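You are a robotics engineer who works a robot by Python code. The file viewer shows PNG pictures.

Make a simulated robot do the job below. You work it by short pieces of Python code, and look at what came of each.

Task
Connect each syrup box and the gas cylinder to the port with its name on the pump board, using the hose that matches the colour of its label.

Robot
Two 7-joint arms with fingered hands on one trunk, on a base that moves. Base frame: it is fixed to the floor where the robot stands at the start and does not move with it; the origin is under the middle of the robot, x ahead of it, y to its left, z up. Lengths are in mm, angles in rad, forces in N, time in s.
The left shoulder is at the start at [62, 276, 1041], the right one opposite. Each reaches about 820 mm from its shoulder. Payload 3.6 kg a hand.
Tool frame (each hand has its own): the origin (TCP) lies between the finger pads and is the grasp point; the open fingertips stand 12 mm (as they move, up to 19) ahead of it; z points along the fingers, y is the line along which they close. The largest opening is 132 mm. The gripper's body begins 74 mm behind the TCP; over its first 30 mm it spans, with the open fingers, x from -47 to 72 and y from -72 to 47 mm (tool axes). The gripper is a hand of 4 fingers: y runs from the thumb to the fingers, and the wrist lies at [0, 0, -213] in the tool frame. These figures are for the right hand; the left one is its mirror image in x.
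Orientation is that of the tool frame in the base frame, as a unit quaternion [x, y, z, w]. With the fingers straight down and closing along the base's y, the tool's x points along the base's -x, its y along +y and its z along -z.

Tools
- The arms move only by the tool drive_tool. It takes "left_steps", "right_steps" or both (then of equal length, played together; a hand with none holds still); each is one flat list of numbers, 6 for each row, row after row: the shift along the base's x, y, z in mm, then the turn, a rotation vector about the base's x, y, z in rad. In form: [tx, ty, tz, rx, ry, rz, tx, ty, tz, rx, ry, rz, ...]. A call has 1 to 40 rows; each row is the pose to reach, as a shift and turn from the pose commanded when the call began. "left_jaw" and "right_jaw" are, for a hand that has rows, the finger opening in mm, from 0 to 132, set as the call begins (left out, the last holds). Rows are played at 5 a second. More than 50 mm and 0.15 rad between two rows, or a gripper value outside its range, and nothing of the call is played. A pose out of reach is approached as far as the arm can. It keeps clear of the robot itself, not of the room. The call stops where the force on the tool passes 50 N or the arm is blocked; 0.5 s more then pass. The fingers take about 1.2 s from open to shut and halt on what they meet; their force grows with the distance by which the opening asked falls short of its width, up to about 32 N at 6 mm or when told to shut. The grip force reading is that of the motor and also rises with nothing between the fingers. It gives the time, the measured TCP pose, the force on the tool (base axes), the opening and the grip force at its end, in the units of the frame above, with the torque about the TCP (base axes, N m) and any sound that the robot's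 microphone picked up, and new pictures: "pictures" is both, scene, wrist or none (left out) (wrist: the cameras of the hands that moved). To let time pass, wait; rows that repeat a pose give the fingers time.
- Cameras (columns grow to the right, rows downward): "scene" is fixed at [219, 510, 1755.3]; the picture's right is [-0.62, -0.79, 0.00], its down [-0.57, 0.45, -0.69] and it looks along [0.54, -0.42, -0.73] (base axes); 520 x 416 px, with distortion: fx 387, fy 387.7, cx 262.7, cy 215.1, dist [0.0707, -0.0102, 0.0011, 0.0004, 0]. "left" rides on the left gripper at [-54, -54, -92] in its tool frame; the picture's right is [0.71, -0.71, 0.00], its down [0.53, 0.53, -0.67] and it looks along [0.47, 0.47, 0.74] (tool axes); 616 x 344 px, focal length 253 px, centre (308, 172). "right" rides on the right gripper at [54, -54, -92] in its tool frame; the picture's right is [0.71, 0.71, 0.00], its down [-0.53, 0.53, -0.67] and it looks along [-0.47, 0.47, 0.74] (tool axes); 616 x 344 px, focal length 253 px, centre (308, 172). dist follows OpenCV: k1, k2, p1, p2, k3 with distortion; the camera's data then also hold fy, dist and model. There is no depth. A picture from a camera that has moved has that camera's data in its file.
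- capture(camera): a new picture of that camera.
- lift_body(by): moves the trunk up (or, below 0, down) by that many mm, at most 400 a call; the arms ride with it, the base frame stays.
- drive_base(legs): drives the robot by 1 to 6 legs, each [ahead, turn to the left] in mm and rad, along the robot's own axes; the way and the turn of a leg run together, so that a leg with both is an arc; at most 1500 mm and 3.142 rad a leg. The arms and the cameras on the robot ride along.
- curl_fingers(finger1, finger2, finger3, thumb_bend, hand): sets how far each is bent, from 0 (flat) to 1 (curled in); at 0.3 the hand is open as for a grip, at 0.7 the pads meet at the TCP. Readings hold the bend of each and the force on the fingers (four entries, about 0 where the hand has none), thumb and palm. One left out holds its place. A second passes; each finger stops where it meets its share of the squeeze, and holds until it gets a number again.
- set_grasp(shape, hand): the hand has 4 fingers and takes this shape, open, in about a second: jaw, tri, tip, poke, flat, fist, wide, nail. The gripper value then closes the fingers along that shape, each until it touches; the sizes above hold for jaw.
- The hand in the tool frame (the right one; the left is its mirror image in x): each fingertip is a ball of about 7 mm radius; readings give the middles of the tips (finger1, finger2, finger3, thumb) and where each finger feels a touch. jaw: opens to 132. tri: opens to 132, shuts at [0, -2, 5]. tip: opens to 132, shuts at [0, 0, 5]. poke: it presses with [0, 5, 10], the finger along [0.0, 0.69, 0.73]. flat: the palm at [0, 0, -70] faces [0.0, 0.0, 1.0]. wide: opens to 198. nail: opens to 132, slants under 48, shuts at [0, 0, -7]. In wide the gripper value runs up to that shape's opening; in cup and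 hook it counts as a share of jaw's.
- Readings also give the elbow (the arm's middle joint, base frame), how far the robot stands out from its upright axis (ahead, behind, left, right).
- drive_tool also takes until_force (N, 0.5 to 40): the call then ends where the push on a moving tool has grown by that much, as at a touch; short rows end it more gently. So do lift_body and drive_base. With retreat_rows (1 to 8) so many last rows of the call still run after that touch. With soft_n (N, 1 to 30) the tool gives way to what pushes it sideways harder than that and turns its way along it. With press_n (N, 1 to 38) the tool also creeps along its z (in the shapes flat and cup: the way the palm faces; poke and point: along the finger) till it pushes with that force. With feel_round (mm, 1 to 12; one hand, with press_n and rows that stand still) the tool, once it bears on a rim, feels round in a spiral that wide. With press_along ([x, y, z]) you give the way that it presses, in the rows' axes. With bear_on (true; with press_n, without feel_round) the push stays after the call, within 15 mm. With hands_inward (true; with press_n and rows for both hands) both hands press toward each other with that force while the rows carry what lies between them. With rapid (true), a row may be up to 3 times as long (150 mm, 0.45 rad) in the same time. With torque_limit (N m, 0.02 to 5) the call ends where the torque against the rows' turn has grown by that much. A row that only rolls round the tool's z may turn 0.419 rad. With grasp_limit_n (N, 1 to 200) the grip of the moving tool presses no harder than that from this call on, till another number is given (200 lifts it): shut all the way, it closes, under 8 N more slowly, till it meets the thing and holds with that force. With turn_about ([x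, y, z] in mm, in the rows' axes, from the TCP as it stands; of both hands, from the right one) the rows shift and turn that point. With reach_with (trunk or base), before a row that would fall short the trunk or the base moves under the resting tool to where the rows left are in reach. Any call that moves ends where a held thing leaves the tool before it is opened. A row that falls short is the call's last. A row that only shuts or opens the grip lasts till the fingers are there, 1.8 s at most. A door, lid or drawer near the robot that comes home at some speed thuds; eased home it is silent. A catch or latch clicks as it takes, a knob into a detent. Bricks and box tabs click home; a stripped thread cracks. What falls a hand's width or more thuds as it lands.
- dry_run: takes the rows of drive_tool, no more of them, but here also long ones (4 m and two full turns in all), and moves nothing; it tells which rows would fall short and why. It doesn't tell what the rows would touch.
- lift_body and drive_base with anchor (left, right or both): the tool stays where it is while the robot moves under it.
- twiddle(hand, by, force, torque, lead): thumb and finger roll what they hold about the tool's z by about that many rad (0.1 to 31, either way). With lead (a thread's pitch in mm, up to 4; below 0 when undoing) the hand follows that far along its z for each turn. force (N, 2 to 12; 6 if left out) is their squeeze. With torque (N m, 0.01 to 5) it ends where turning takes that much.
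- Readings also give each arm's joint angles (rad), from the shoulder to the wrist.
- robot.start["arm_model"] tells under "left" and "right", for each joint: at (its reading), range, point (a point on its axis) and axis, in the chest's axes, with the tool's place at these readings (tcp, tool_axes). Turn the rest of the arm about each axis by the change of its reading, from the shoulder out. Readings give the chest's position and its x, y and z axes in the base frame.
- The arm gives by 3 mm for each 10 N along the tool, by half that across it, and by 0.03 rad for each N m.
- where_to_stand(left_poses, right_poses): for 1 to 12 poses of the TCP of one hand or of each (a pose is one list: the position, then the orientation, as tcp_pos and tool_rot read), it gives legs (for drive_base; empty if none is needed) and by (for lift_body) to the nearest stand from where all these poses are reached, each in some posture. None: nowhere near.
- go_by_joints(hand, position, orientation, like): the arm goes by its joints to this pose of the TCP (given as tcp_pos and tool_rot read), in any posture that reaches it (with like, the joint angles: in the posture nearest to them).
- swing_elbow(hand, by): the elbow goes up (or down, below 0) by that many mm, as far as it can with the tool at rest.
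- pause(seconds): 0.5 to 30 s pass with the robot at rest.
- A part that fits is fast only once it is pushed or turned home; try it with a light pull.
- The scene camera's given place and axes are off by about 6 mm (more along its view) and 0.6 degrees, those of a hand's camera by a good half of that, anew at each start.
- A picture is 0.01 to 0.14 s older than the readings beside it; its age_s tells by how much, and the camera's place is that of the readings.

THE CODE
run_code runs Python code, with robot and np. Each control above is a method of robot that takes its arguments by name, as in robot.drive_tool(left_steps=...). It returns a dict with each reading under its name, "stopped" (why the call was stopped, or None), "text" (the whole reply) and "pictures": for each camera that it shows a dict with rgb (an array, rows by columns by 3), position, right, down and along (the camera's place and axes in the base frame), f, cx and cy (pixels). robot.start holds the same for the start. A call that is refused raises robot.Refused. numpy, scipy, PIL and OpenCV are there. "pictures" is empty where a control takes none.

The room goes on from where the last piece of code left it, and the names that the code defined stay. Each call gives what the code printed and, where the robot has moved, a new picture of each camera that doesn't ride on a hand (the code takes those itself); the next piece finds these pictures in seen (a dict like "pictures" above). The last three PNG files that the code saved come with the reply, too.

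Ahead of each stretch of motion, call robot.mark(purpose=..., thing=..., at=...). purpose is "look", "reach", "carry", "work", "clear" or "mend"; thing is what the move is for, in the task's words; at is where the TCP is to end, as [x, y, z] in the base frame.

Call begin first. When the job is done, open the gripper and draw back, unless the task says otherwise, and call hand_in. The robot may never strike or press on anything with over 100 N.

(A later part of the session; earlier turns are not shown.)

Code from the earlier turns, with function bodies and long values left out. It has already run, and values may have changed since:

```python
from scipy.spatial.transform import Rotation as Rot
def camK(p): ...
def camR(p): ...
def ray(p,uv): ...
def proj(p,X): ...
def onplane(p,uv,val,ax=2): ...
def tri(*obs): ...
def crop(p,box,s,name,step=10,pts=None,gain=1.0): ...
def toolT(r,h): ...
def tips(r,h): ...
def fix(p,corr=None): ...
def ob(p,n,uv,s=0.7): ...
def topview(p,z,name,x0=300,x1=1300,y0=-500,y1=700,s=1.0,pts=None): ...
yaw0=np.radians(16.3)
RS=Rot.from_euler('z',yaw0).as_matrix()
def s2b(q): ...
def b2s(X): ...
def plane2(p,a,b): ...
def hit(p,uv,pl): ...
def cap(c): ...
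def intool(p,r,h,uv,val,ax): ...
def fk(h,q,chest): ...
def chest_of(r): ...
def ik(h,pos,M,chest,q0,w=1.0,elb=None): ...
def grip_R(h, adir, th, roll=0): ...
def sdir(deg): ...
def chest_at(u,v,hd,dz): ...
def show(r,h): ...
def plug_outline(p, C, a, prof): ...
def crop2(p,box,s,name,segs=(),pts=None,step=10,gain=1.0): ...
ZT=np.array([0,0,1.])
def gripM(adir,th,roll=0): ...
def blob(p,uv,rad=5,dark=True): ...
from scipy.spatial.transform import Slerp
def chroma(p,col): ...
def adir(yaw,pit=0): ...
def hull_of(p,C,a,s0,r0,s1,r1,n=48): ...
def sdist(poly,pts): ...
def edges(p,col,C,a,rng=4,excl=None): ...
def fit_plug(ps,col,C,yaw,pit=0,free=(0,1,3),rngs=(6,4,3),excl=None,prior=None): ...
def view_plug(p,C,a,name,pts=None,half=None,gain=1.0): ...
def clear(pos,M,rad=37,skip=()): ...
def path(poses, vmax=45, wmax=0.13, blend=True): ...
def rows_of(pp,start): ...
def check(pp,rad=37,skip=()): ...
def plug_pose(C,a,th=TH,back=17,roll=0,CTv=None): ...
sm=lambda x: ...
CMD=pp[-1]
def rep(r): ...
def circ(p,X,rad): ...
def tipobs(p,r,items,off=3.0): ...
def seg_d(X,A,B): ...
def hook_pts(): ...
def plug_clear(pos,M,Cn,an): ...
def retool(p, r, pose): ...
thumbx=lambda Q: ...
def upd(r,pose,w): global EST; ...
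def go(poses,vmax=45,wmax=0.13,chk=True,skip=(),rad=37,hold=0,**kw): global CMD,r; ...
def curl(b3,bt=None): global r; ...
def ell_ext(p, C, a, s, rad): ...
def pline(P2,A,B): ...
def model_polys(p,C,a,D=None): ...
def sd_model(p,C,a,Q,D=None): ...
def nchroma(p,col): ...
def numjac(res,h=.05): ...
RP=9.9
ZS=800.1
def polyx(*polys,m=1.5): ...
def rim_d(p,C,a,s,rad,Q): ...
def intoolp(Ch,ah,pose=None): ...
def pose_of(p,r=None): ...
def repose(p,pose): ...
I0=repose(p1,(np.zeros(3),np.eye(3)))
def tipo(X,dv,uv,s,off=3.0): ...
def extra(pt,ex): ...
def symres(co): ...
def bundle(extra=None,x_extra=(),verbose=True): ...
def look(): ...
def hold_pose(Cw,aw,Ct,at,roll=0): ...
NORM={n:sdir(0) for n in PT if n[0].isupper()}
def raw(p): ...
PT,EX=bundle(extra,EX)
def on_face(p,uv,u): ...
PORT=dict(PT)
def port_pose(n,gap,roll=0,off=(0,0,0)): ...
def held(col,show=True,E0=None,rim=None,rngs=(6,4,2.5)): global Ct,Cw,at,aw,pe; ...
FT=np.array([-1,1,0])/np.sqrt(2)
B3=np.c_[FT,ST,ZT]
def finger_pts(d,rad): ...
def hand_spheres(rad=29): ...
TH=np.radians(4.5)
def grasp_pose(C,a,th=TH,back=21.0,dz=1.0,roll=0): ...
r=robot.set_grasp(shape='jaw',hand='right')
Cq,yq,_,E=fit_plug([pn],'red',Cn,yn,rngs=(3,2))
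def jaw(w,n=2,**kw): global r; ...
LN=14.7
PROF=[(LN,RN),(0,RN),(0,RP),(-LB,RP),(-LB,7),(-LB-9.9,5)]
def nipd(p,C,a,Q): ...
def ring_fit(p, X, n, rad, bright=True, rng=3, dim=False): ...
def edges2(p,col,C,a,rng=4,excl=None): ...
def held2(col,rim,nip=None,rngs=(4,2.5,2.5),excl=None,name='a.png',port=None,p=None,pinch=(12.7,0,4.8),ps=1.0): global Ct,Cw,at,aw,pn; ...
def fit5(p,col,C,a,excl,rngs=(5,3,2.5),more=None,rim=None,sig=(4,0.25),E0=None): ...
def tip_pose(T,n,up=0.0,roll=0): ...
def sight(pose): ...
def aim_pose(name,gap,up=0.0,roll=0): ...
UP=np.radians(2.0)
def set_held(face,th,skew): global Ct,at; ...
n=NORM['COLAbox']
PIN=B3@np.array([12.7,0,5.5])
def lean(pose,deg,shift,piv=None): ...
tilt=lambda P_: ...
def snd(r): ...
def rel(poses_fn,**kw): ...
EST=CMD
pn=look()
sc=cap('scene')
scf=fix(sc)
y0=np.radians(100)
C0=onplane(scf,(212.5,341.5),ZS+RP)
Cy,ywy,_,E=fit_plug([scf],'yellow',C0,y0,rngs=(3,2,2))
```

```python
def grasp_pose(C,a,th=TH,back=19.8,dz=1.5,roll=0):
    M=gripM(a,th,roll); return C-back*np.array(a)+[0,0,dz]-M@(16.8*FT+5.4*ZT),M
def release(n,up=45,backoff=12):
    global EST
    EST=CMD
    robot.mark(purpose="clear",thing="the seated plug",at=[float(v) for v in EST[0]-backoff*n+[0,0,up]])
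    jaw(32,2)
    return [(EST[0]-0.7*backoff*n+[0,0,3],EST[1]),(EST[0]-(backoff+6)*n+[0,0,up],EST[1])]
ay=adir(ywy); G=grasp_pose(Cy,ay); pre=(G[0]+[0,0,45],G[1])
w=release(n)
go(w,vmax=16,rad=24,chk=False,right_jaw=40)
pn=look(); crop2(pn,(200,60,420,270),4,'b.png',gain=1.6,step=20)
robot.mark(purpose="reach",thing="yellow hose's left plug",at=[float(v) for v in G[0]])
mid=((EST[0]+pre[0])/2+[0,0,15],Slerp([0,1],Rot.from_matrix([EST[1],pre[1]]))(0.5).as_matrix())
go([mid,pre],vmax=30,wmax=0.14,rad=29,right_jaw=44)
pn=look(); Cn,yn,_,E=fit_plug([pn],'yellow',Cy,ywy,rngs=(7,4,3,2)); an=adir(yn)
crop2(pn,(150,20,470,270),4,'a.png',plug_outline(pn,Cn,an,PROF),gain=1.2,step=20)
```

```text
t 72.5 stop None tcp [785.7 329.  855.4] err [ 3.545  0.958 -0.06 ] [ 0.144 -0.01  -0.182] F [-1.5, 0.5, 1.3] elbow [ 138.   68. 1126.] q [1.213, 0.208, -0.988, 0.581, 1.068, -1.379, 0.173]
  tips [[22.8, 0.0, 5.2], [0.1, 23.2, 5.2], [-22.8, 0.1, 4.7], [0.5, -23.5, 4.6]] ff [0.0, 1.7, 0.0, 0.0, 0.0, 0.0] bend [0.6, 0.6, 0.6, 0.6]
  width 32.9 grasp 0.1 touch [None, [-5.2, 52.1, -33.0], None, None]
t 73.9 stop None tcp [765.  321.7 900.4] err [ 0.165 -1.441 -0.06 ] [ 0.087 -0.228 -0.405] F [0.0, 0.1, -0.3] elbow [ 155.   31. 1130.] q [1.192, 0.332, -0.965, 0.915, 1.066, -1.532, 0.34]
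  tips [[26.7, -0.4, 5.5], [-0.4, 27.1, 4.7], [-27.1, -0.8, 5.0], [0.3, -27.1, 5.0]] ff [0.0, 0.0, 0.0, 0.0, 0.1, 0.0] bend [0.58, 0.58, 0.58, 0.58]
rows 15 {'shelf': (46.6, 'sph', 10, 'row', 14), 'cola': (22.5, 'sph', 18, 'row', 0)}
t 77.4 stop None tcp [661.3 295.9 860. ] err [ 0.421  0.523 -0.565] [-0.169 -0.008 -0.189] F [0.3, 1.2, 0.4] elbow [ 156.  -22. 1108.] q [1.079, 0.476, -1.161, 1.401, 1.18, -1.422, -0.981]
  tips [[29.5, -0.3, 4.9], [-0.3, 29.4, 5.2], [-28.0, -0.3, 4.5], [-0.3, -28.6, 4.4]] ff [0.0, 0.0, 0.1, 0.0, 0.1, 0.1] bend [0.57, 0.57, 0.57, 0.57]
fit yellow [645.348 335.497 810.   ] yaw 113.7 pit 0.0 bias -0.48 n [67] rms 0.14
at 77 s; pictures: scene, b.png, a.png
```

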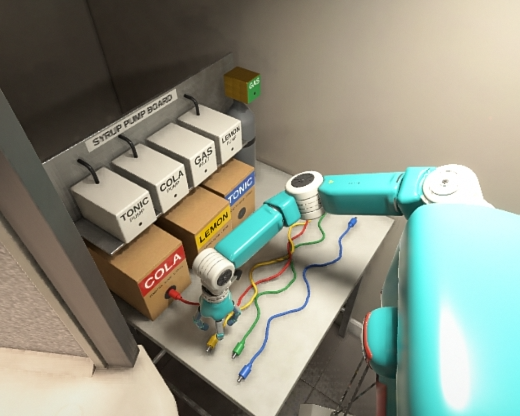

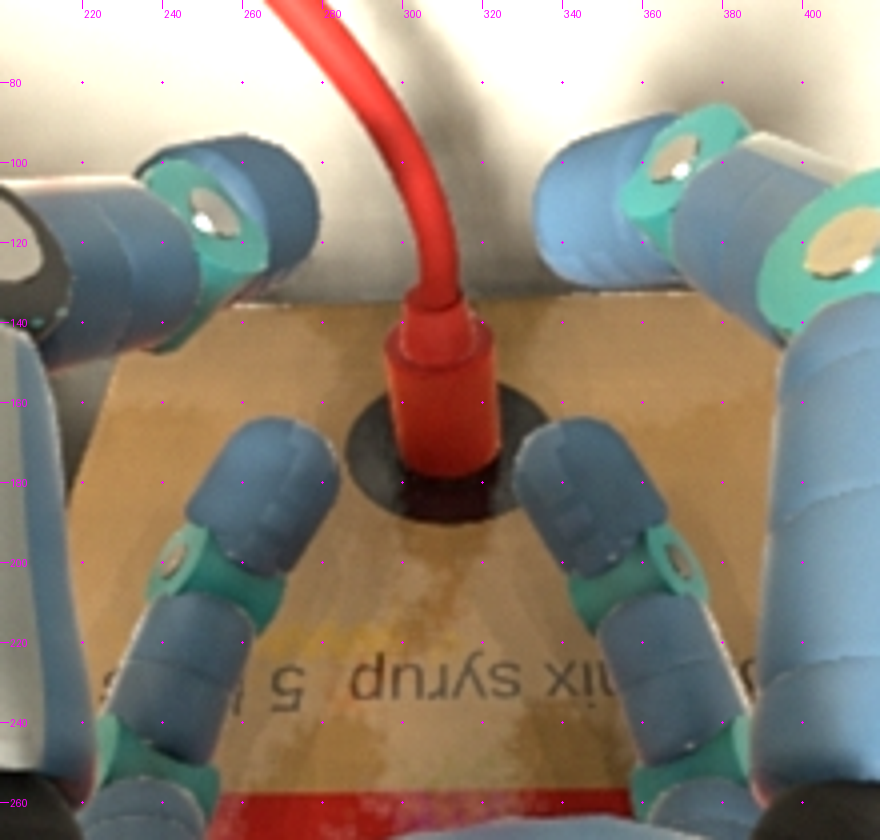

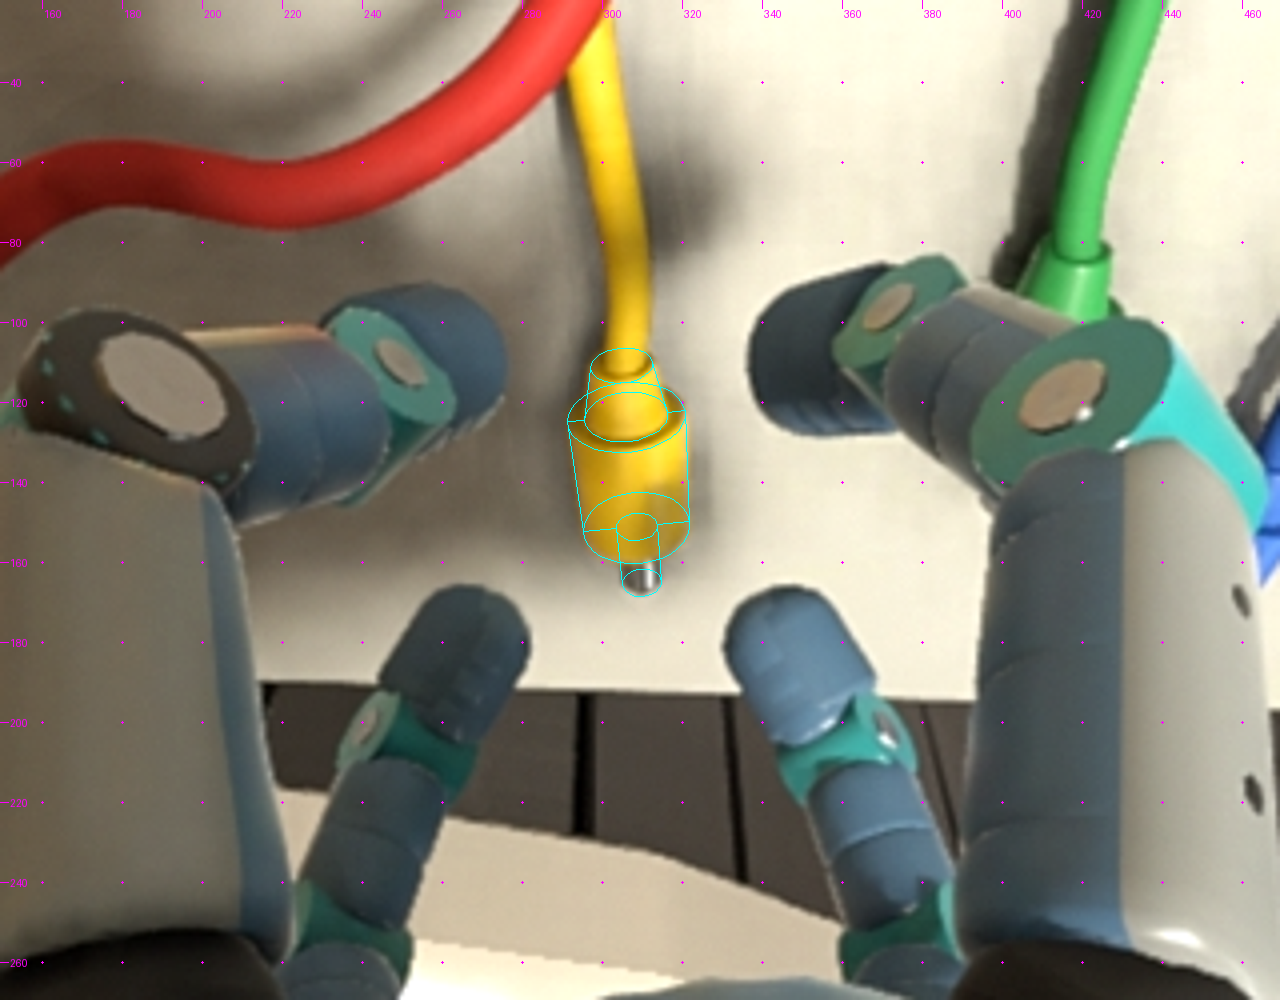

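```python
def descend(col,Cn,yn,**kw):
    global pn,Cq,yq
    G=grasp_pose(Cn,adir(yn),**kw)
    go([(G[0]+[0,0,18],G[1]),G],vmax=12,rad=29,until_force=3,chk=False)
    pn=look(); Cq,yq,_,E=fit_plug([pn],col,Cn,yn,rngs=(5,3,2))
    print('face in tool',(Cq-EST[0])@EST[1]@B3,'yaw err %.1f'%np.degrees(yq-yn),'meas-EST',pn['meas'][0]-EST[0])
    crop2(pn,(200,90,420,270),5,'a.png',plug_outline(pn,Cq,adir(yq),PROF),gain=1.3)
print([b2s(onplane(pn,uv,830)).round() for uv in [(160,65),(220,68),(260,55),(290,25)]],b2s(Cn))
descend('yellow',Cn,yn)
```

```text
[array([294., 247., 830.]), array([266., 247., 830.]), array([246., 240., 830.]), array([232., 226., 830.])] [218.773 315.787 810.   ]
t 79.6 stop None tcp [660.7 301.8 814.7] err [ 0.508  0.165 -0.865] [-0.143  0.095 -0.363] F [0.9, 0.6, 0.1] elbow [ 145.   -9. 1088.] q [1.038, 0.408, -1.201, 1.274, 1.143, -1.335, -1.105]
  tips [[29.5, -0.3, 4.9], [-0.3, 29.4, 5.2], [-28.0, -0.3, 4.5], [-0.3, -28.6, 4.4]] ff [0.1, 0.0, 0.0, 0.1, 0.1, 0.1] bend [0.57, 0.57, 0.57, 0.57]
fit yellow [646.298 334.94  810.   ] yaw 113.9 pit 0.0 bias -0.38 n [66] rms 0.19
face in tool [35.553  0.535  8.241] yaw err 0.3 meas-EST [-0.472 -0.069 -0.275]
at 80 s; pictures: scene, a.png
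```

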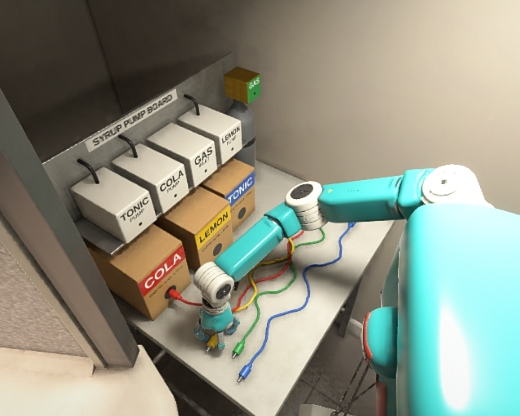

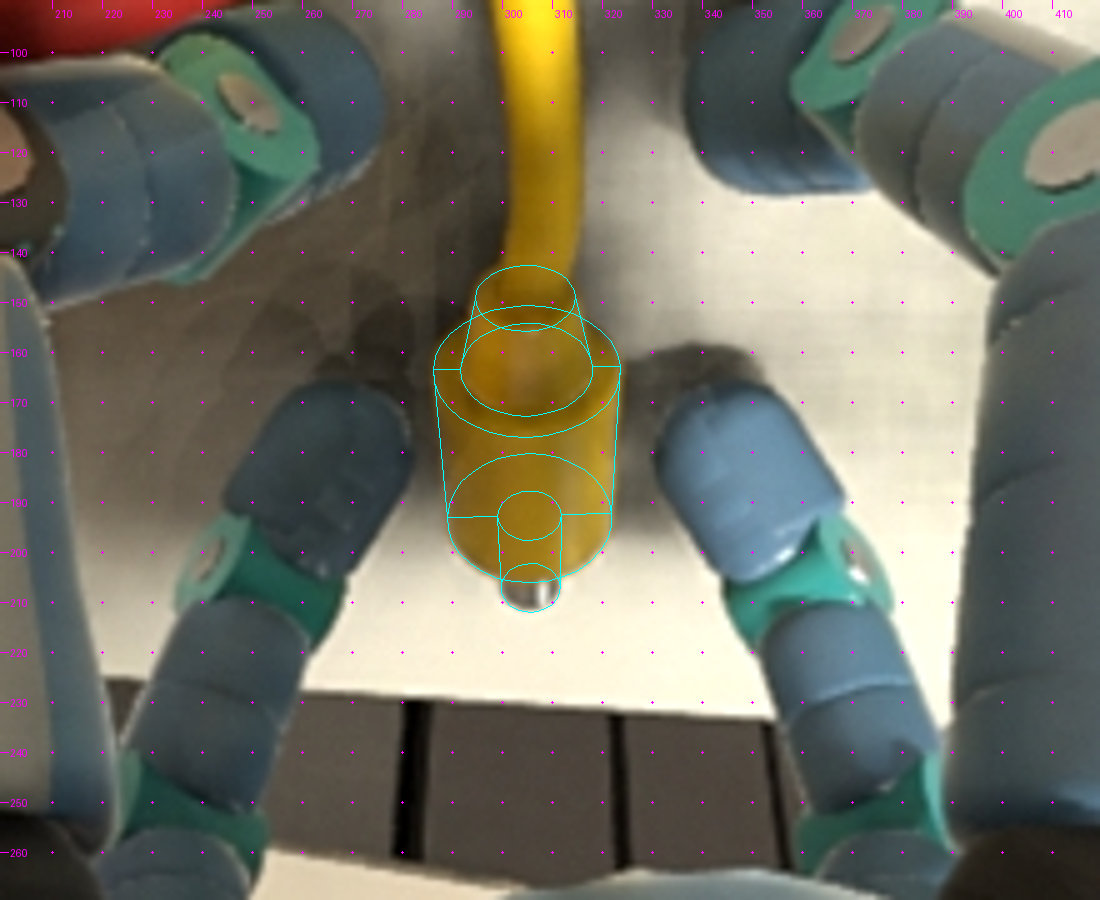

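```python
an=adir(yq)
go([(EST[0]-1.5*an,EST[1])],chk=False)
Ct=(Cq-EST[0])@EST[1]; at=an@EST[1]; print(Ct@B3)
jaw(0,3,grasp_limit_n=24)
pn=look(); Cw,aw=EST[0]+EST[1]@Ct,EST[1]@at
crop2(pn,(265,135,350,230),10,'a.png',plug_outline(pn,Cw,aw,PROF),gain=1.6)
crop2(pn,(265,135,350,230),10,'b.png',gain=1.6)
```

```text
t 80.0 stop None tcp [661.6 300.4 815.5] err [0.723 0.111 0.065] [ 0.011 -0.114 -0.159] F [0.2, 0.1, 0.5] elbow [ 146.  -11. 1089.] q [1.038, 0.412, -1.201, 1.278, 1.145, -1.335, -1.105]
  tips [[29.5, -0.3, 4.9], [-0.3, 29.4, 5.2], [-28.0, -0.3, 4.5], [-0.3, -28.6, 4.4]] ff [0.0, 0.0, 0.0, 0.0, 0.0, 0.0] bend [0.57, 0.57, 0.57, 0.57]
[37.077  0.403  8.367]
t 82.3 stop None tcp [660.6 299.8 816. ] err [-0.277 -0.489  0.565] [ 0.102 -0.044 -0.317] F [0.1, -0.7, 2.3] elbow [ 147.  -10. 1087.] q [1.037, 0.414, -1.201, 1.281, 1.143, -1.335, -1.103]
  tips [[12.6, 0.3, 7.1], [0.9, 18.9, 4.5], [-18.1, -0.5, 3.5], [0.3, -8.4, 7.1]] ff [0.0, 18.4, 18.4, 0.0, 0.0, 0.0] bend [0.66, 0.63, 0.64, 0.7]
  width 9.3 grasp 18.3 touch [None, [-3.0, 15.9, 5.4], [-15.4, 2.2, 4.4], None]
at 82 s; pictures: scene, a.png, b.png
```

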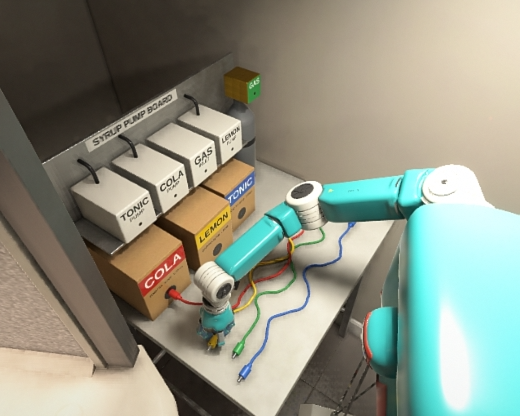

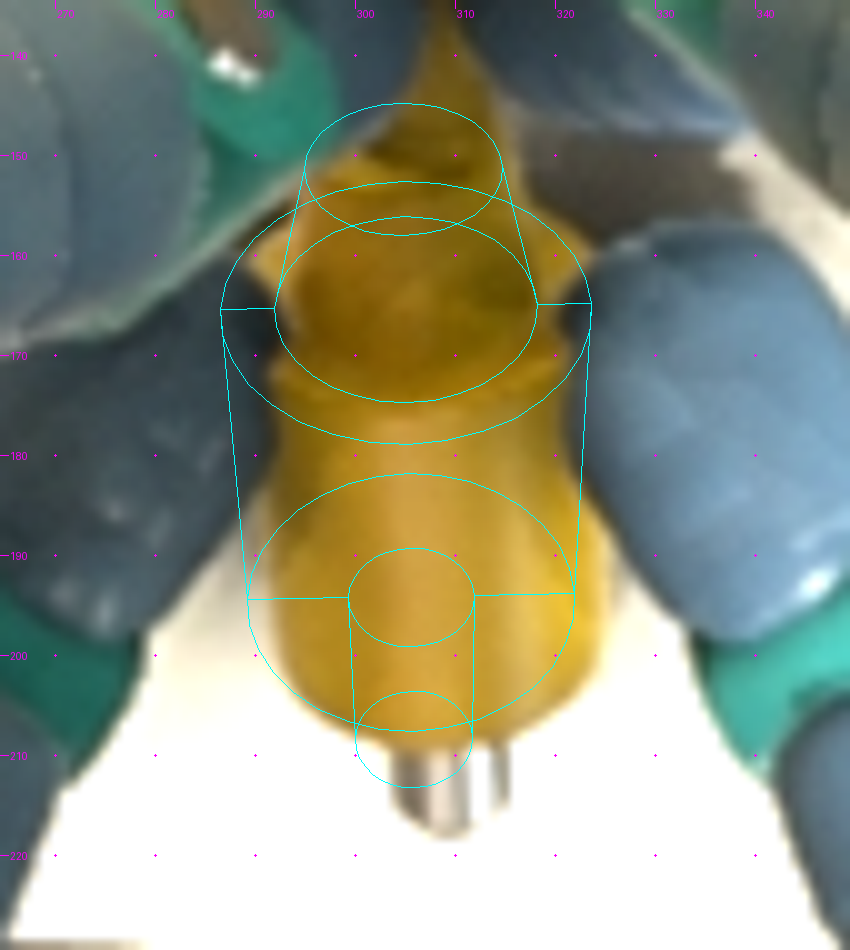

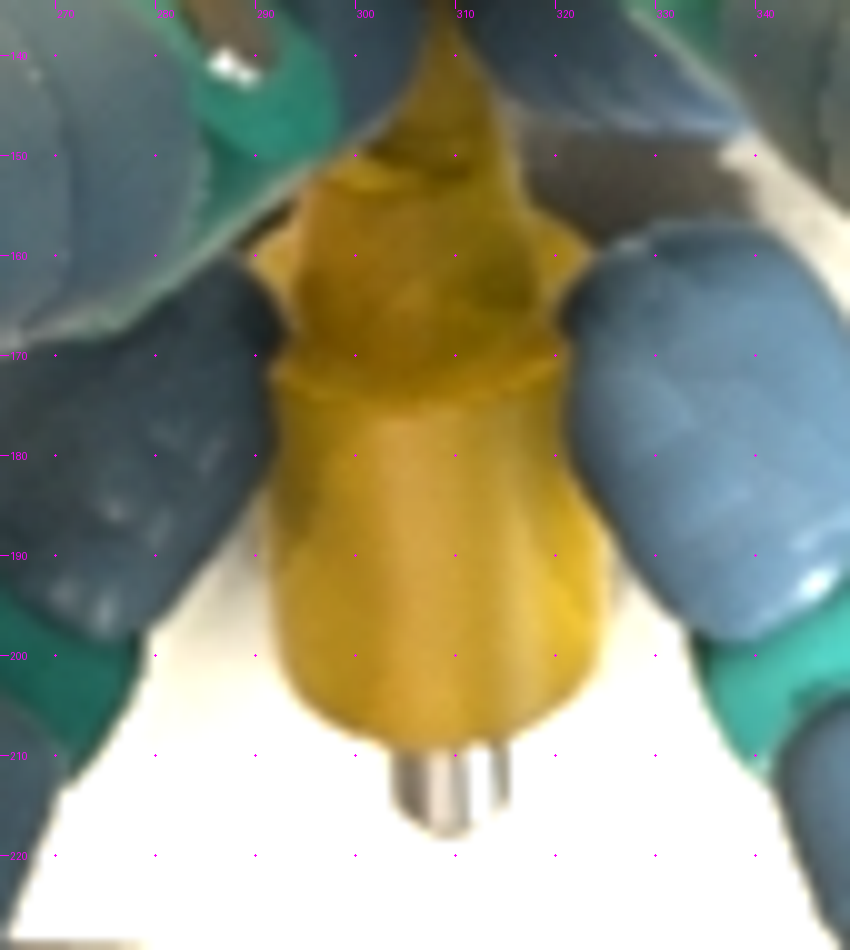

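```python
set_held([35.3,-1.4,4.2],-2.6,-2.5)
PORT['LEMONbox']=PT['LEMONbox']*[1,1,0]+[0,0,850.5]
n=NORM['LEMONbox']; W=tip_pose(PORT['LEMONbox']-30*n+[0,0,8],n,UP)
robot.mark(purpose="carry",thing="yellow hose's plug to the LEMON box",at=[float(v) for v in tip_pose(PORT['LEMONbox']+LN*n,n,UP)[0]])
sl=Slerp([0,1],Rot.from_matrix([EST[1],W[1]]))
w=[(EST[0]-RS[:,0]*12+[0,0,30],EST[1]),(s2b([215,235,885]),sl(0.25).as_matrix()),(s2b([250,135,885]),sl(0.72).as_matrix()),W]
go(w,vmax=26,wmax=0.12,rad=18)
pn=look(); Cw,aw=EST[0]+EST[1]@Ct,EST[1]@at
crop2(pn,(200,60,420,280),4,'a.png',plug_outline(pn,Cw,aw,PROF),gain=1.4,pts=proj(pn,PORT['LEMONbox']),step=20)
crop2(pn,(265,135,350,260),8,'b.png',gain=1.7)
```

```text
rows 18 {'shelf': (15.5, 'sph', 25, 'row', 0), 'lemon': (40.6, 'sph', 13, 'row', 17)}
t 86.4 stop None tcp [788.1 136.4 863.3] err [ 1.648 -0.947  0.745] [ 0.292 -0.131 -0.171] F [-0.5, 0.7, 0.1] elbow [ 137. -151. 1102.] q [0.831, 0.826, -0.883, 1.501, 1.152, -1.536, 0.314]
  tips [[12.5, -0.1, 7.2], [-0.2, 18.0, 4.8], [-18.1, -0.5, 3.5], [-0.1, -7.1, 6.6]] ff [0.1, 29.3, 26.6, 0.1, 0.4, 0.1] bend [0.66, 0.64, 0.64, 0.7]
at 86 s; pictures: scene, a.png, b.png
```

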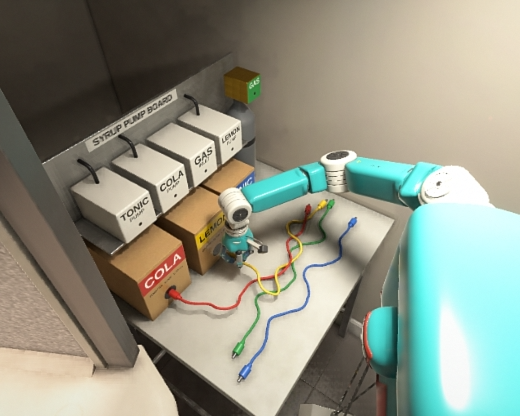

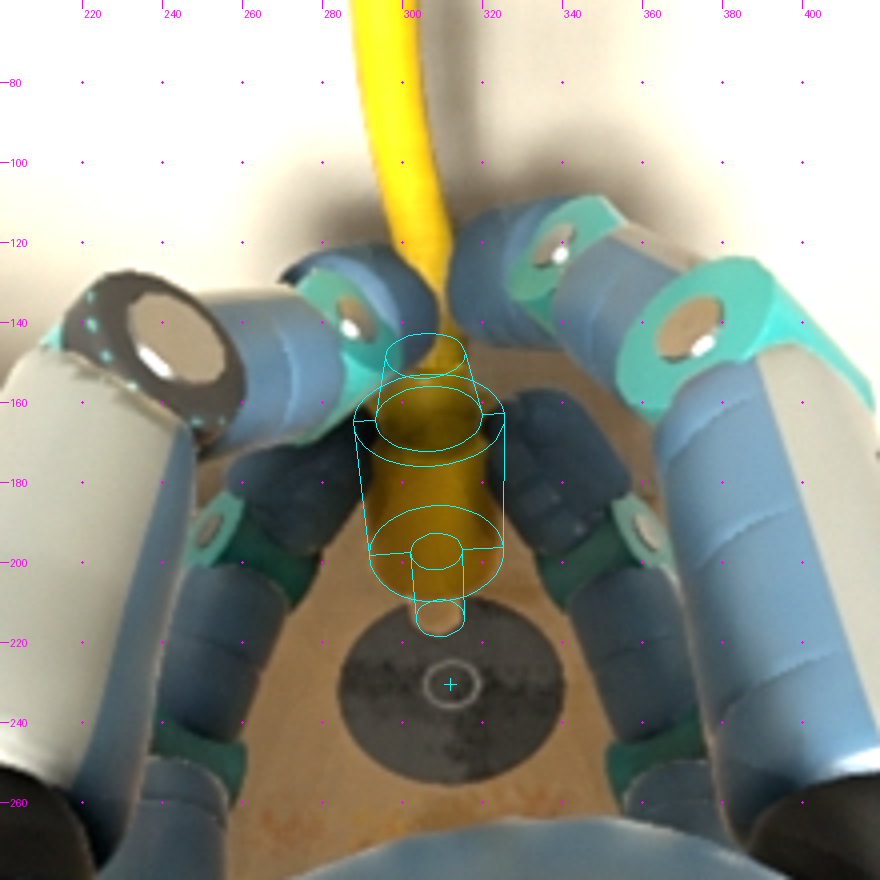

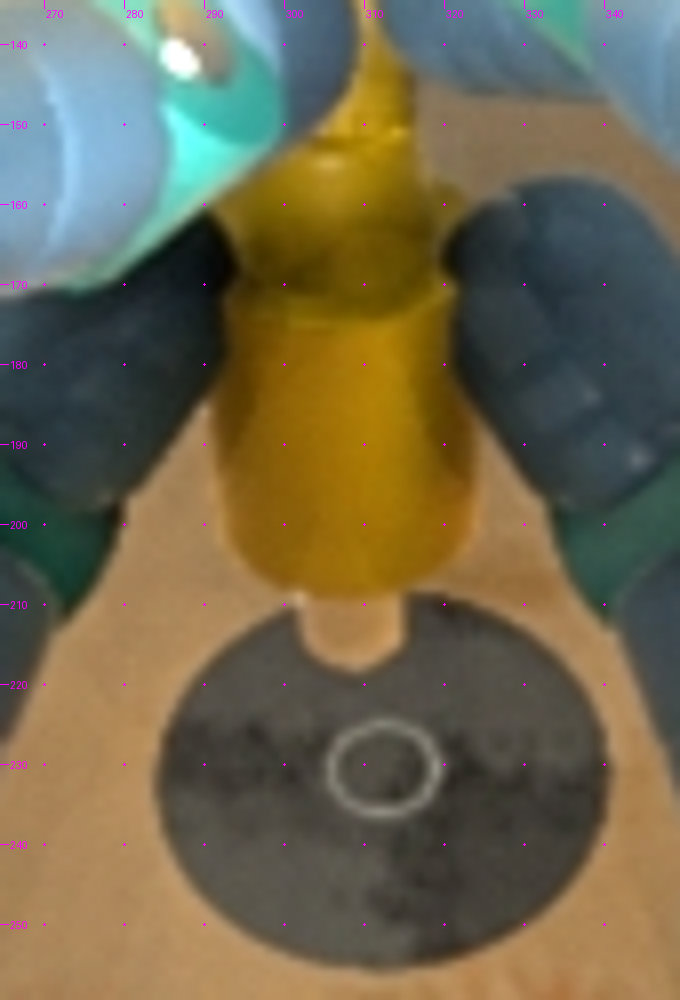

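```python
held2('yellow',[(297,173.5),(306,175),(316,173.2)],[(308.7,218.6),(303.3,215.5),(314,215.7),(301.9,212),(315.2,212)],port='LEMONbox',ps=0.5,pinch=(12.7,0,5.5),rngs=(2.5,2.5))
def box_port(name,p):
    X=PORT[name]
    for _ in range(2):
        c2,rr2,uv2=ring_fit(p,X,NORM[name],20.55,False,2.5); X=p['position']+(c2-p['position'])*20.55/rr2; print(b2s(c2),rr2,b2s(X))
    c1,rr1,uv1=ring_fit(p,X,NORM[name],4.75,True,1); print('ring',b2s(c1),rr1); return (c1+X)/2
PORT['LEMONbox']=box_port('LEMONbox',pn)
```

```text
fit5 n 48 rms 0.38 bias -1.03 rest [ 0.4  0.2  0.2 -1.2 -0.5 -0.9  0.6  0.3 -0.1]
face [35.288 -1.073  3.737] theta -4.4 skew -2.0 dir [ 0.998 -0.005  0.068] tip [349.184  84.906 859.886]
[378.563  86.441 850.101] 20.56859111284958 [378.424  86.443 850.2  ]
[378.424  86.444 850.204] 20.553527809279515 [378.397  86.445 850.223]
ring [378.397  86.529 850.571] 4.746065391364651
at 86 s; pictures: a.png
```

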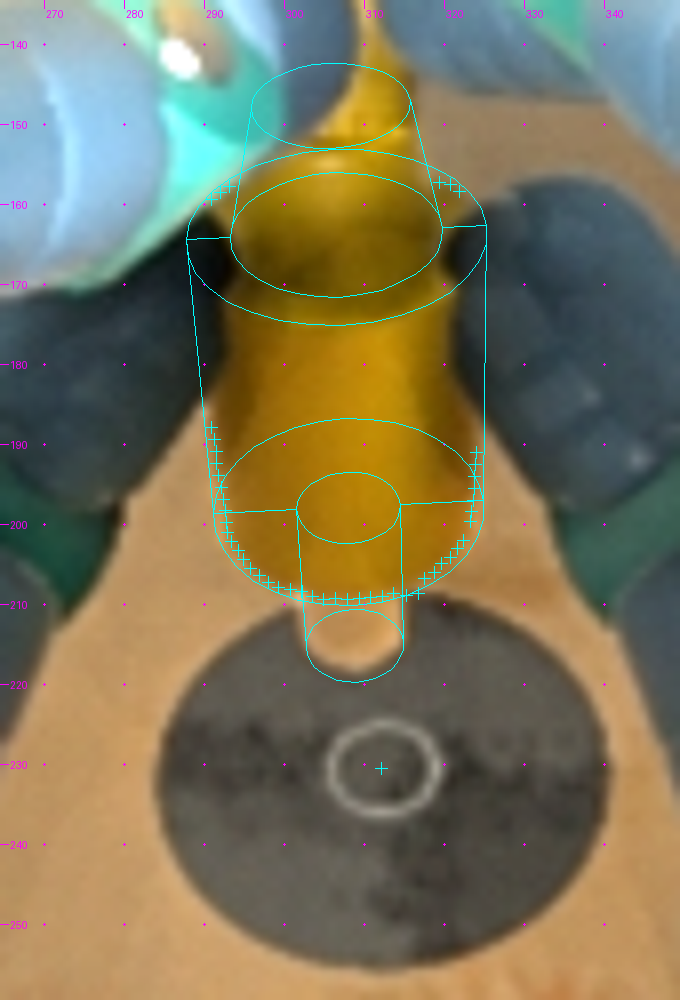

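```python
def set_tip(uv,face_ax,lat0=-0.2,z0=5.5):
    global Ct,at
    o,v=ray(fix(I0),uv); o=o@B3; v=v@B3; T=o+v*(face_ax+LN-o[0])/v[0]
    d=T-np.array([12.7,lat0,z0]); d/=np.linalg.norm(d); at=B3@d; Ct=B3@(T-LN*d)
    print('held: face',Ct@B3,'theta %.1f skew %.1f'%(np.degrees(np.arctan2(d[2],d[0])),np.degrees(np.arcsin(d[1]))))
set_tip((308.6,214.4),35.3)
UP=np.radians(3.0)
go([aim_pose('LEMONbox',5,UP)],vmax=10,wmax=0.04,rad=18)
pn=look(); c2,rr2,uv2=ring_fit(pn,PORT['LEMONbox'],n,20.55,False,2);c1,rr1,uv1=ring_fit(pn,c2,n,4.75,True,1); print(b2s(c2),rr2,uv2,b2s(c1),uv1,'tilt',tilt(EST))
crop2(pn,(265,170,350,260),11,'b.png',gain=2.0)
```

```text
held: face [35.335 -0.942  4.12 ] theta -3.5 skew -1.9
rows 5 {'shelf': (45.6, 'sph', 15, 'row', 4), 'lemon': (16.2, 'sph', 13, 'row', 4)}
t 87.7 stop None tcp [809.  145.4 858. ] err [-1.113  0.556 -0.094] [ 0.067  0.146 -0.213] F [0.8, 0.4, 0.3] elbow [ 141. -137. 1102.] q [0.867, 0.782, -0.89, 1.368, 1.154, -1.513, 0.229]
  tips [[12.5, -0.1, 7.2], [-0.2, 18.0, 4.8], [-18.1, -0.5, 3.5], [-0.1, -7.1, 6.6]] ff [0.1, 29.3, 26.5, 0.1, 0.4, 0.0] bend [0.66, 0.64, 0.64, 0.7]
[378.401  85.735 852.77 ] 20.28636085917192 [307.292 217.516] [378.401  85.722 853.203] [307.269 218.054] tilt -0.5053252740118558
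at 88 s; pictures: scene, b.png
```

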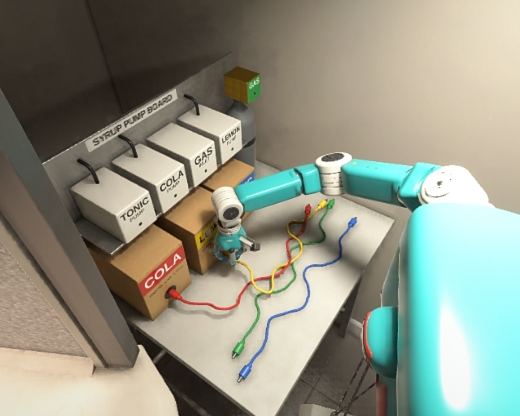

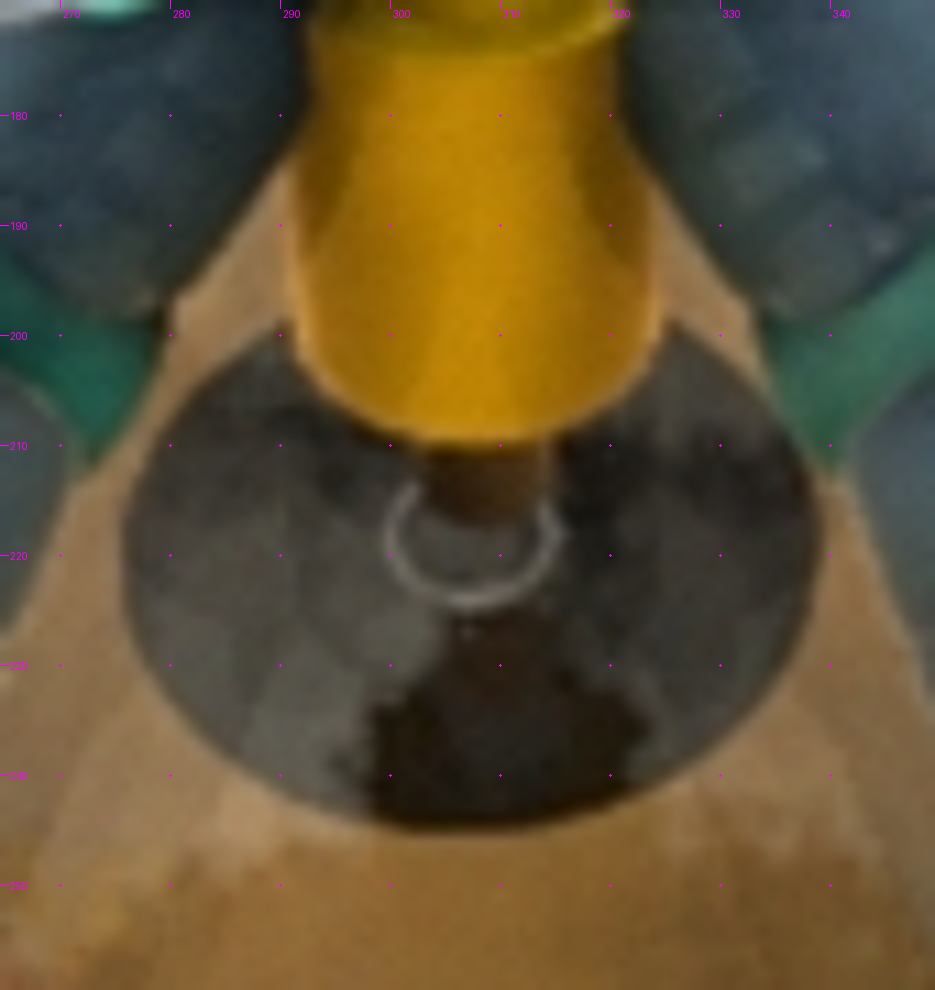

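```python
PORT['LEMONbox']=box_port('LEMONbox',pn)
robot.mark(purpose="work",thing="yellow hose's plug into the LEMON box",at=[float(v) for v in tip_pose(PORT['LEMONbox']+LN*n,n,UP)[0]])
go([aim_pose('LEMONbox',3,UP),aim_pose('LEMONbox',-0.3,UP)],vmax=1.8,wmax=0.02,until_force=2.5,chk=False)
pn=look(); c2,rr2,uv2=ring_fit(pn,PORT['LEMONbox'],n,20.55,False,2);c1,rr1,uv1=ring_fit(pn,c2,n,4.75,True,1); print(b2s(c2),rr2,uv2,b2s(c1),uv1,'tip',b2s(EST[0]+EST[1]@(Ct+LN*at)))
crop2(pn,(265,170,350,260),11,'b.png',gain=2.2)
```

```text
[378.401  85.735 852.77 ] 20.28636085917192 [380.086  85.686 851.439]
[380.086  85.687 851.44 ] 20.549417884381686 [380.089  85.687 851.437]
ring [380.089  85.678 851.874] 4.759594534819916
t 89.6 stop None tcp [817.4 146.2 854.4] err [ 0.315  0.28  -0.663] [ 0.147  0.005 -0.213] F [0.7, 1.1, -0.6] elbow [ 143. -134. 1100.] q [0.876, 0.771, -0.89, 1.325, 1.152, -1.504, 0.201]
  tips [[12.5, -0.1, 7.2], [-0.2, 18.0, 4.8], [-18.1, -0.5, 3.5], [-0.1, -7.1, 6.6]] ff [0.0, 29.3, 26.5, 0.0, 0.4, 0.0] bend [0.66, 0.64, 0.64, 0.7]
[380.091  85.32  850.023] 20.562176418578858 [308.013 212.421] [380.091  85.413 850.722] [308.163 213.292] tip [380.447  85.676 851.318]
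at 90 s; pictures: scene, b.png
```

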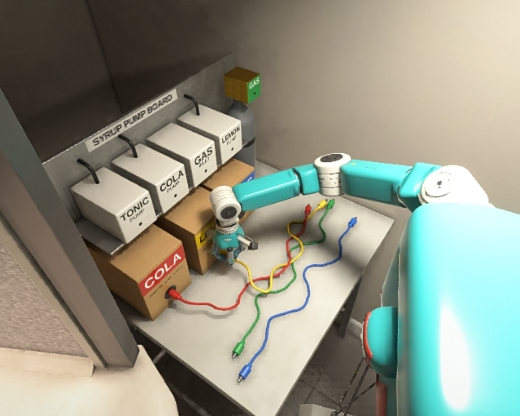

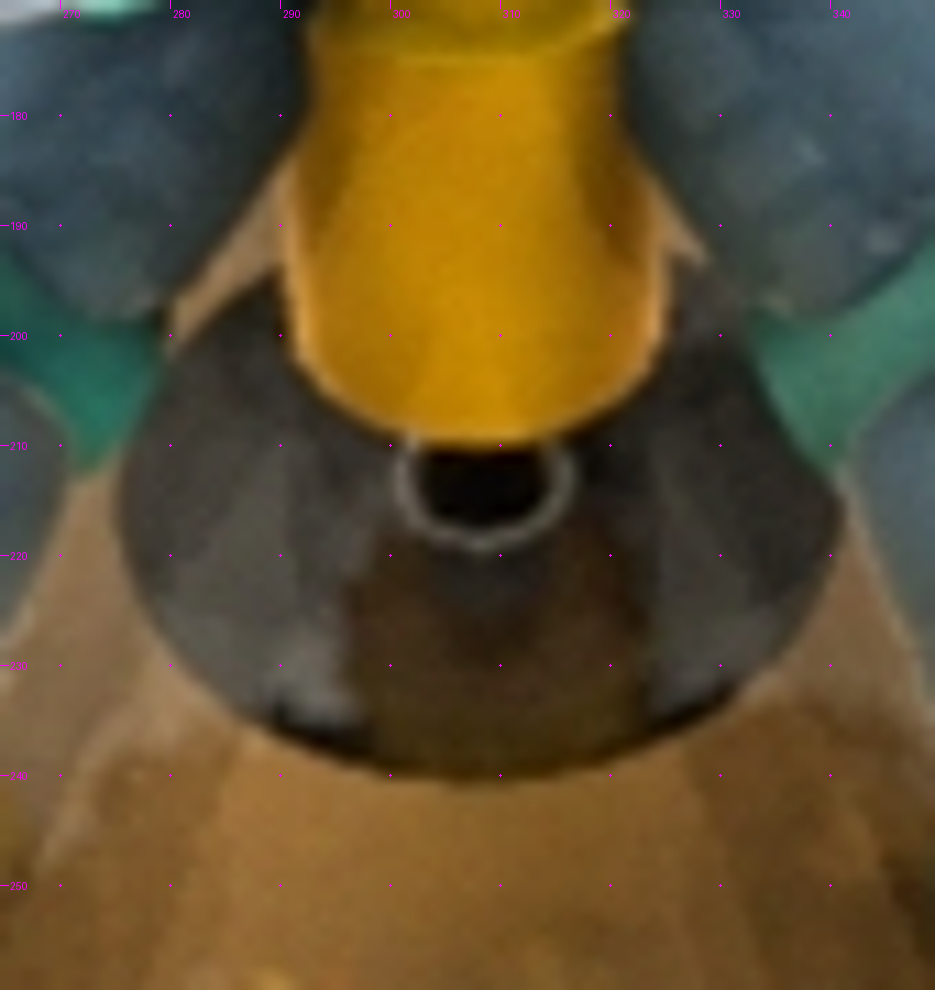

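```python
def pinch_u(P_): return (P_[0]+P_[1]@PIN)@n
def push_home(name,dz0=0.0,dv0=0.0,final_tilt=5.5,over=5.5):
    global EST,pn
    E0=EST; lat=np.cross([0,0,1.],n); o0=np.array([0,0,dz0])+lat*dv0
    depth0=(E0[0]+E0[1]@(Ct+LN*at)-PORT[name])@n
    go([(E0[0]+1.0*n+o0,E0[1]),(E0[0]+(4.0-depth0)*n+o0,E0[1])],vmax=1.6,until_force=4,chk=False)
    if r['stopped']: print('STOPPED EARLY'); return False
    EST=CMD
    Pn=EST[0]+EST[1]@PIN; Tp=EST[0]+EST[1]@(Ct+LN*at); dz=Tp[2]-Pn[2]; dl=(Tp-Pn)@lat; dt=final_tilt-tilt(EST)
    o=np.array([0,0,dz+0.8])+lat*dl; print('level by',dz,dl,'lean',dt)
    go([lean(EST,dt*.3,3*n+o*.5),lean(EST,dt*.7,8*n+o),lean(EST,dt,(LN-4+over)*n+o)],vmax=2.0,wmax=0.02,until_force=27,chk=False,hold=1); snd(r)
    print('F shelf',np.array(r['right_contact_force'])@RS,r.get('right_touch'))
    pn=look(); print('tilt',tilt(pn['meas']),'face gap',(PORT[name]-(pn['meas'][0]+pn['meas'][1]@Ct))@n)
    crop2(pn,(235,140,380,260),7,'b.png',gain=2.0); return True
push_home('LEMONbox',dz0=-0.6,dv0=-0.2)
```

```text
t 90.9 stop None tcp [817.5 147.7 853.1] err [-3.18   0.889 -1.264] [ 0.125  0.004 -0.181] F [-1.5, -0.9, -0.3] elbow [ 144. -132. 1103.] q [0.881, 0.766, -0.892, 1.309, 1.152, -1.501, 0.19]
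  tips [[12.5, -0.1, 7.2], [-0.2, 18.0, 4.8], [-18.1, -0.5, 3.5], [-0.1, -7.1, 6.6]] ff [0.0, 29.0, 27.9, 0.0, 0.3, 0.1] bend [0.65, 0.64, 0.64, 0.7]
level by 1.9604600333433382 0.1783140987172267 lean 5.981668542197525
t 93.5 stop None tcp [824.6 148.6 852.9] err [-11.055  -2.879  -2.875] [-0.636  1.553 -0.08 ] F [-20.5, -7.5, -1.3] elbow [ 145. -134. 1102.] q [0.873, 0.773, -0.906, 1.346, 1.087, -1.463, 0.223]
  tips [[12.5, -0.1, 7.2], [-0.2, 18.0, 4.8], [-18.1, -0.5, 3.5], [-0.1, -7.1, 6.6]] ff [0.1, 34.7, 35.2, 0.0, 1.6, 0.1] bend [0.66, 0.64, 0.64, 0.7]
[]
F shelf [-21.781  -1.445  -1.3  ] [None, [-2.8, 16.2, 6.2], [-16.5, 2.9, 5.5], [-3.7, -3.1, 6.8]]
tilt 3.8373097257694737 face gap 6.589721295667792
at 94 s; pictures: scene, b.png
```

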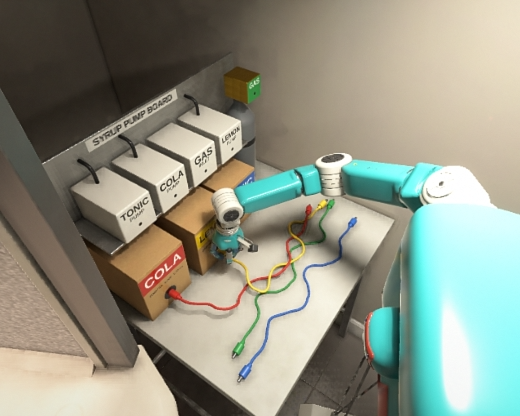

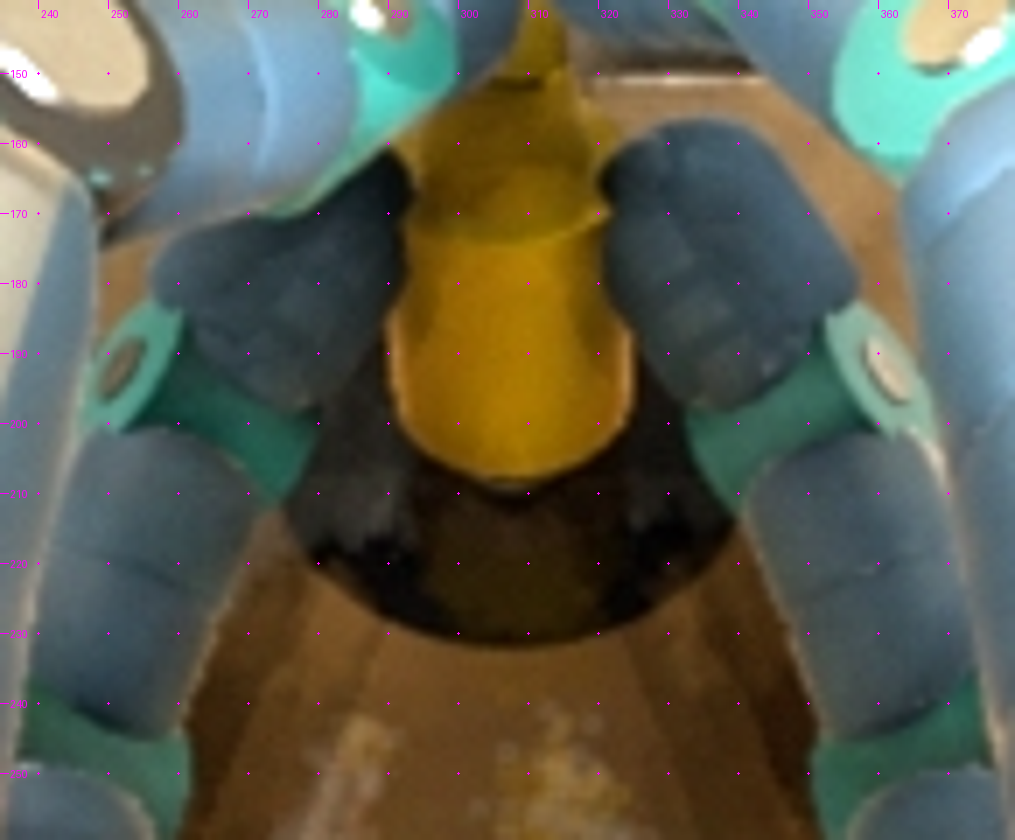

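```python
EST=CMD
go([lean(EST,0,0.5*n+[0,0,2.8]),lean(EST,0,2.5*n+[0,0,3.0])],vmax=1.2,chk=False,hold=1); snd(r); print('F shelf',np.array(r['right_contact_force'])@RS,r.get('right_touch'))
pn=look(); print('tilt',tilt(pn['meas']),'face gap',(PORT['LEMONbox']-(pn['meas'][0]+pn['meas'][1]@Ct))@n,'pinch',b2s(pn['meas'][0]+pn['meas'][1]@PIN))
crop2(pn,(235,140,380,260),7,'b.png',gain=2.0)
```

```text
t 95.2 stop None tcp [829.7 150.2 855.6] err [-8.351 -1.994 -3.175] [-0.521  0.787  0.721] F [-16.6, -7.1, -2.6] elbow [ 146. -134. 1099.] q [0.876, 0.775, -0.904, 1.339, 1.08, -1.456, 0.209]
  tips [[12.5, -0.1, 7.2], [-0.2, 18.0, 4.8], [-18.1, -0.5, 3.5], [-0.1, -7.1, 6.6]] ff [0.1, 38.2, 32.2, 0.1, 1.2, 0.0] bend [0.66, 0.64, 0.64, 0.7]
   heard snap
['heard: snap']
F shelf [-17.926  -2.156  -2.6  ] [None, [-2.3, 15.6, 5.4], [-15.7, 2.2, 6.5], [-3.8, -3.4, 6.4]]
tilt 4.622225216922083 face gap 1.3414869596304067 pinch [356.283  85.531 850.889]
at 95 s; pictures: scene, b.png
```

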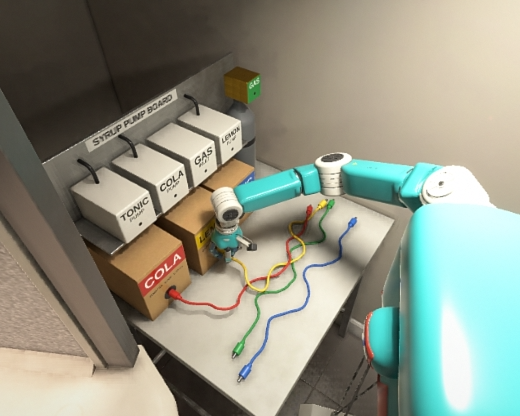

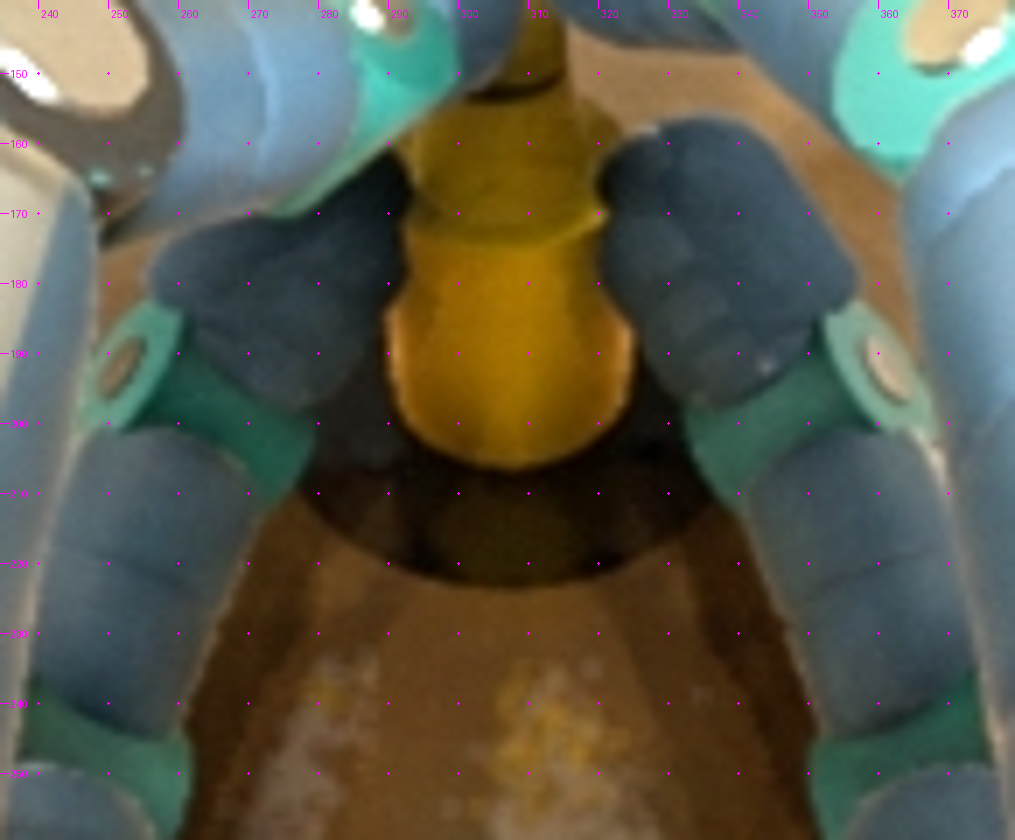

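```python
def pull_test(name,col):
    global EST,pn
    EST=CMD; act=look()['meas']; d=(EST[0]-act[0])@n; dz=EST[0][2]-act[0][2]
    robot.mark(purpose="work",thing=f"light pull on the {col} plug",at=[float(v) for v in act[0]-4*n])
    go([lean(EST,0,-(d+4.3)*n+[0,0,-dz*0.8])],vmax=4,chk=False,hold=2); snd(r)
    pn=look(); print('pull F shelf',np.array(r.get('right_mean force'))@RS,'face gap',(PORT[name]-(pn['meas'][0]+pn['meas'][1]@Ct))@n)
    crop2(pn,(235,140,380,260),6,'b.png',gain=2.0)
pull_test('LEMONbox','yellow')
sc=cap('scene'); scf=fix(sc)
topview(scf,ZS+5,'a.png',x0=450,x1=1050,y0=-380,y1=420,s=1.6)
crop(sc,(250,170,400,310),8,'c.png')
```

```text
t 96.9 stop None tcp [828.1 148.6 854.7] err [ 2.891  0.235 -1.332] [-0.147  0.342  0.26 ] F [4.1, 3.8, -3.7] elbow [ 144. -137. 1101.] q [0.864, 0.789, -0.899, 1.379, 1.068, -1.456, 0.239]
  tips [[12.5, -0.1, 7.2], [0.0, 19.6, 4.9], [-18.1, -0.5, 3.5], [-0.1, -7.1, 6.6]] ff [0.0, 26.0, 23.6, 0.0, 0.0, 0.0] bend [0.66, 0.63, 0.64, 0.7]
[]
pull F shelf [ 6.081  1.556 -3.37 ] face gap 3.0445508648207897
at 97 s; pictures: scene, b.png, a.png, c.png
```

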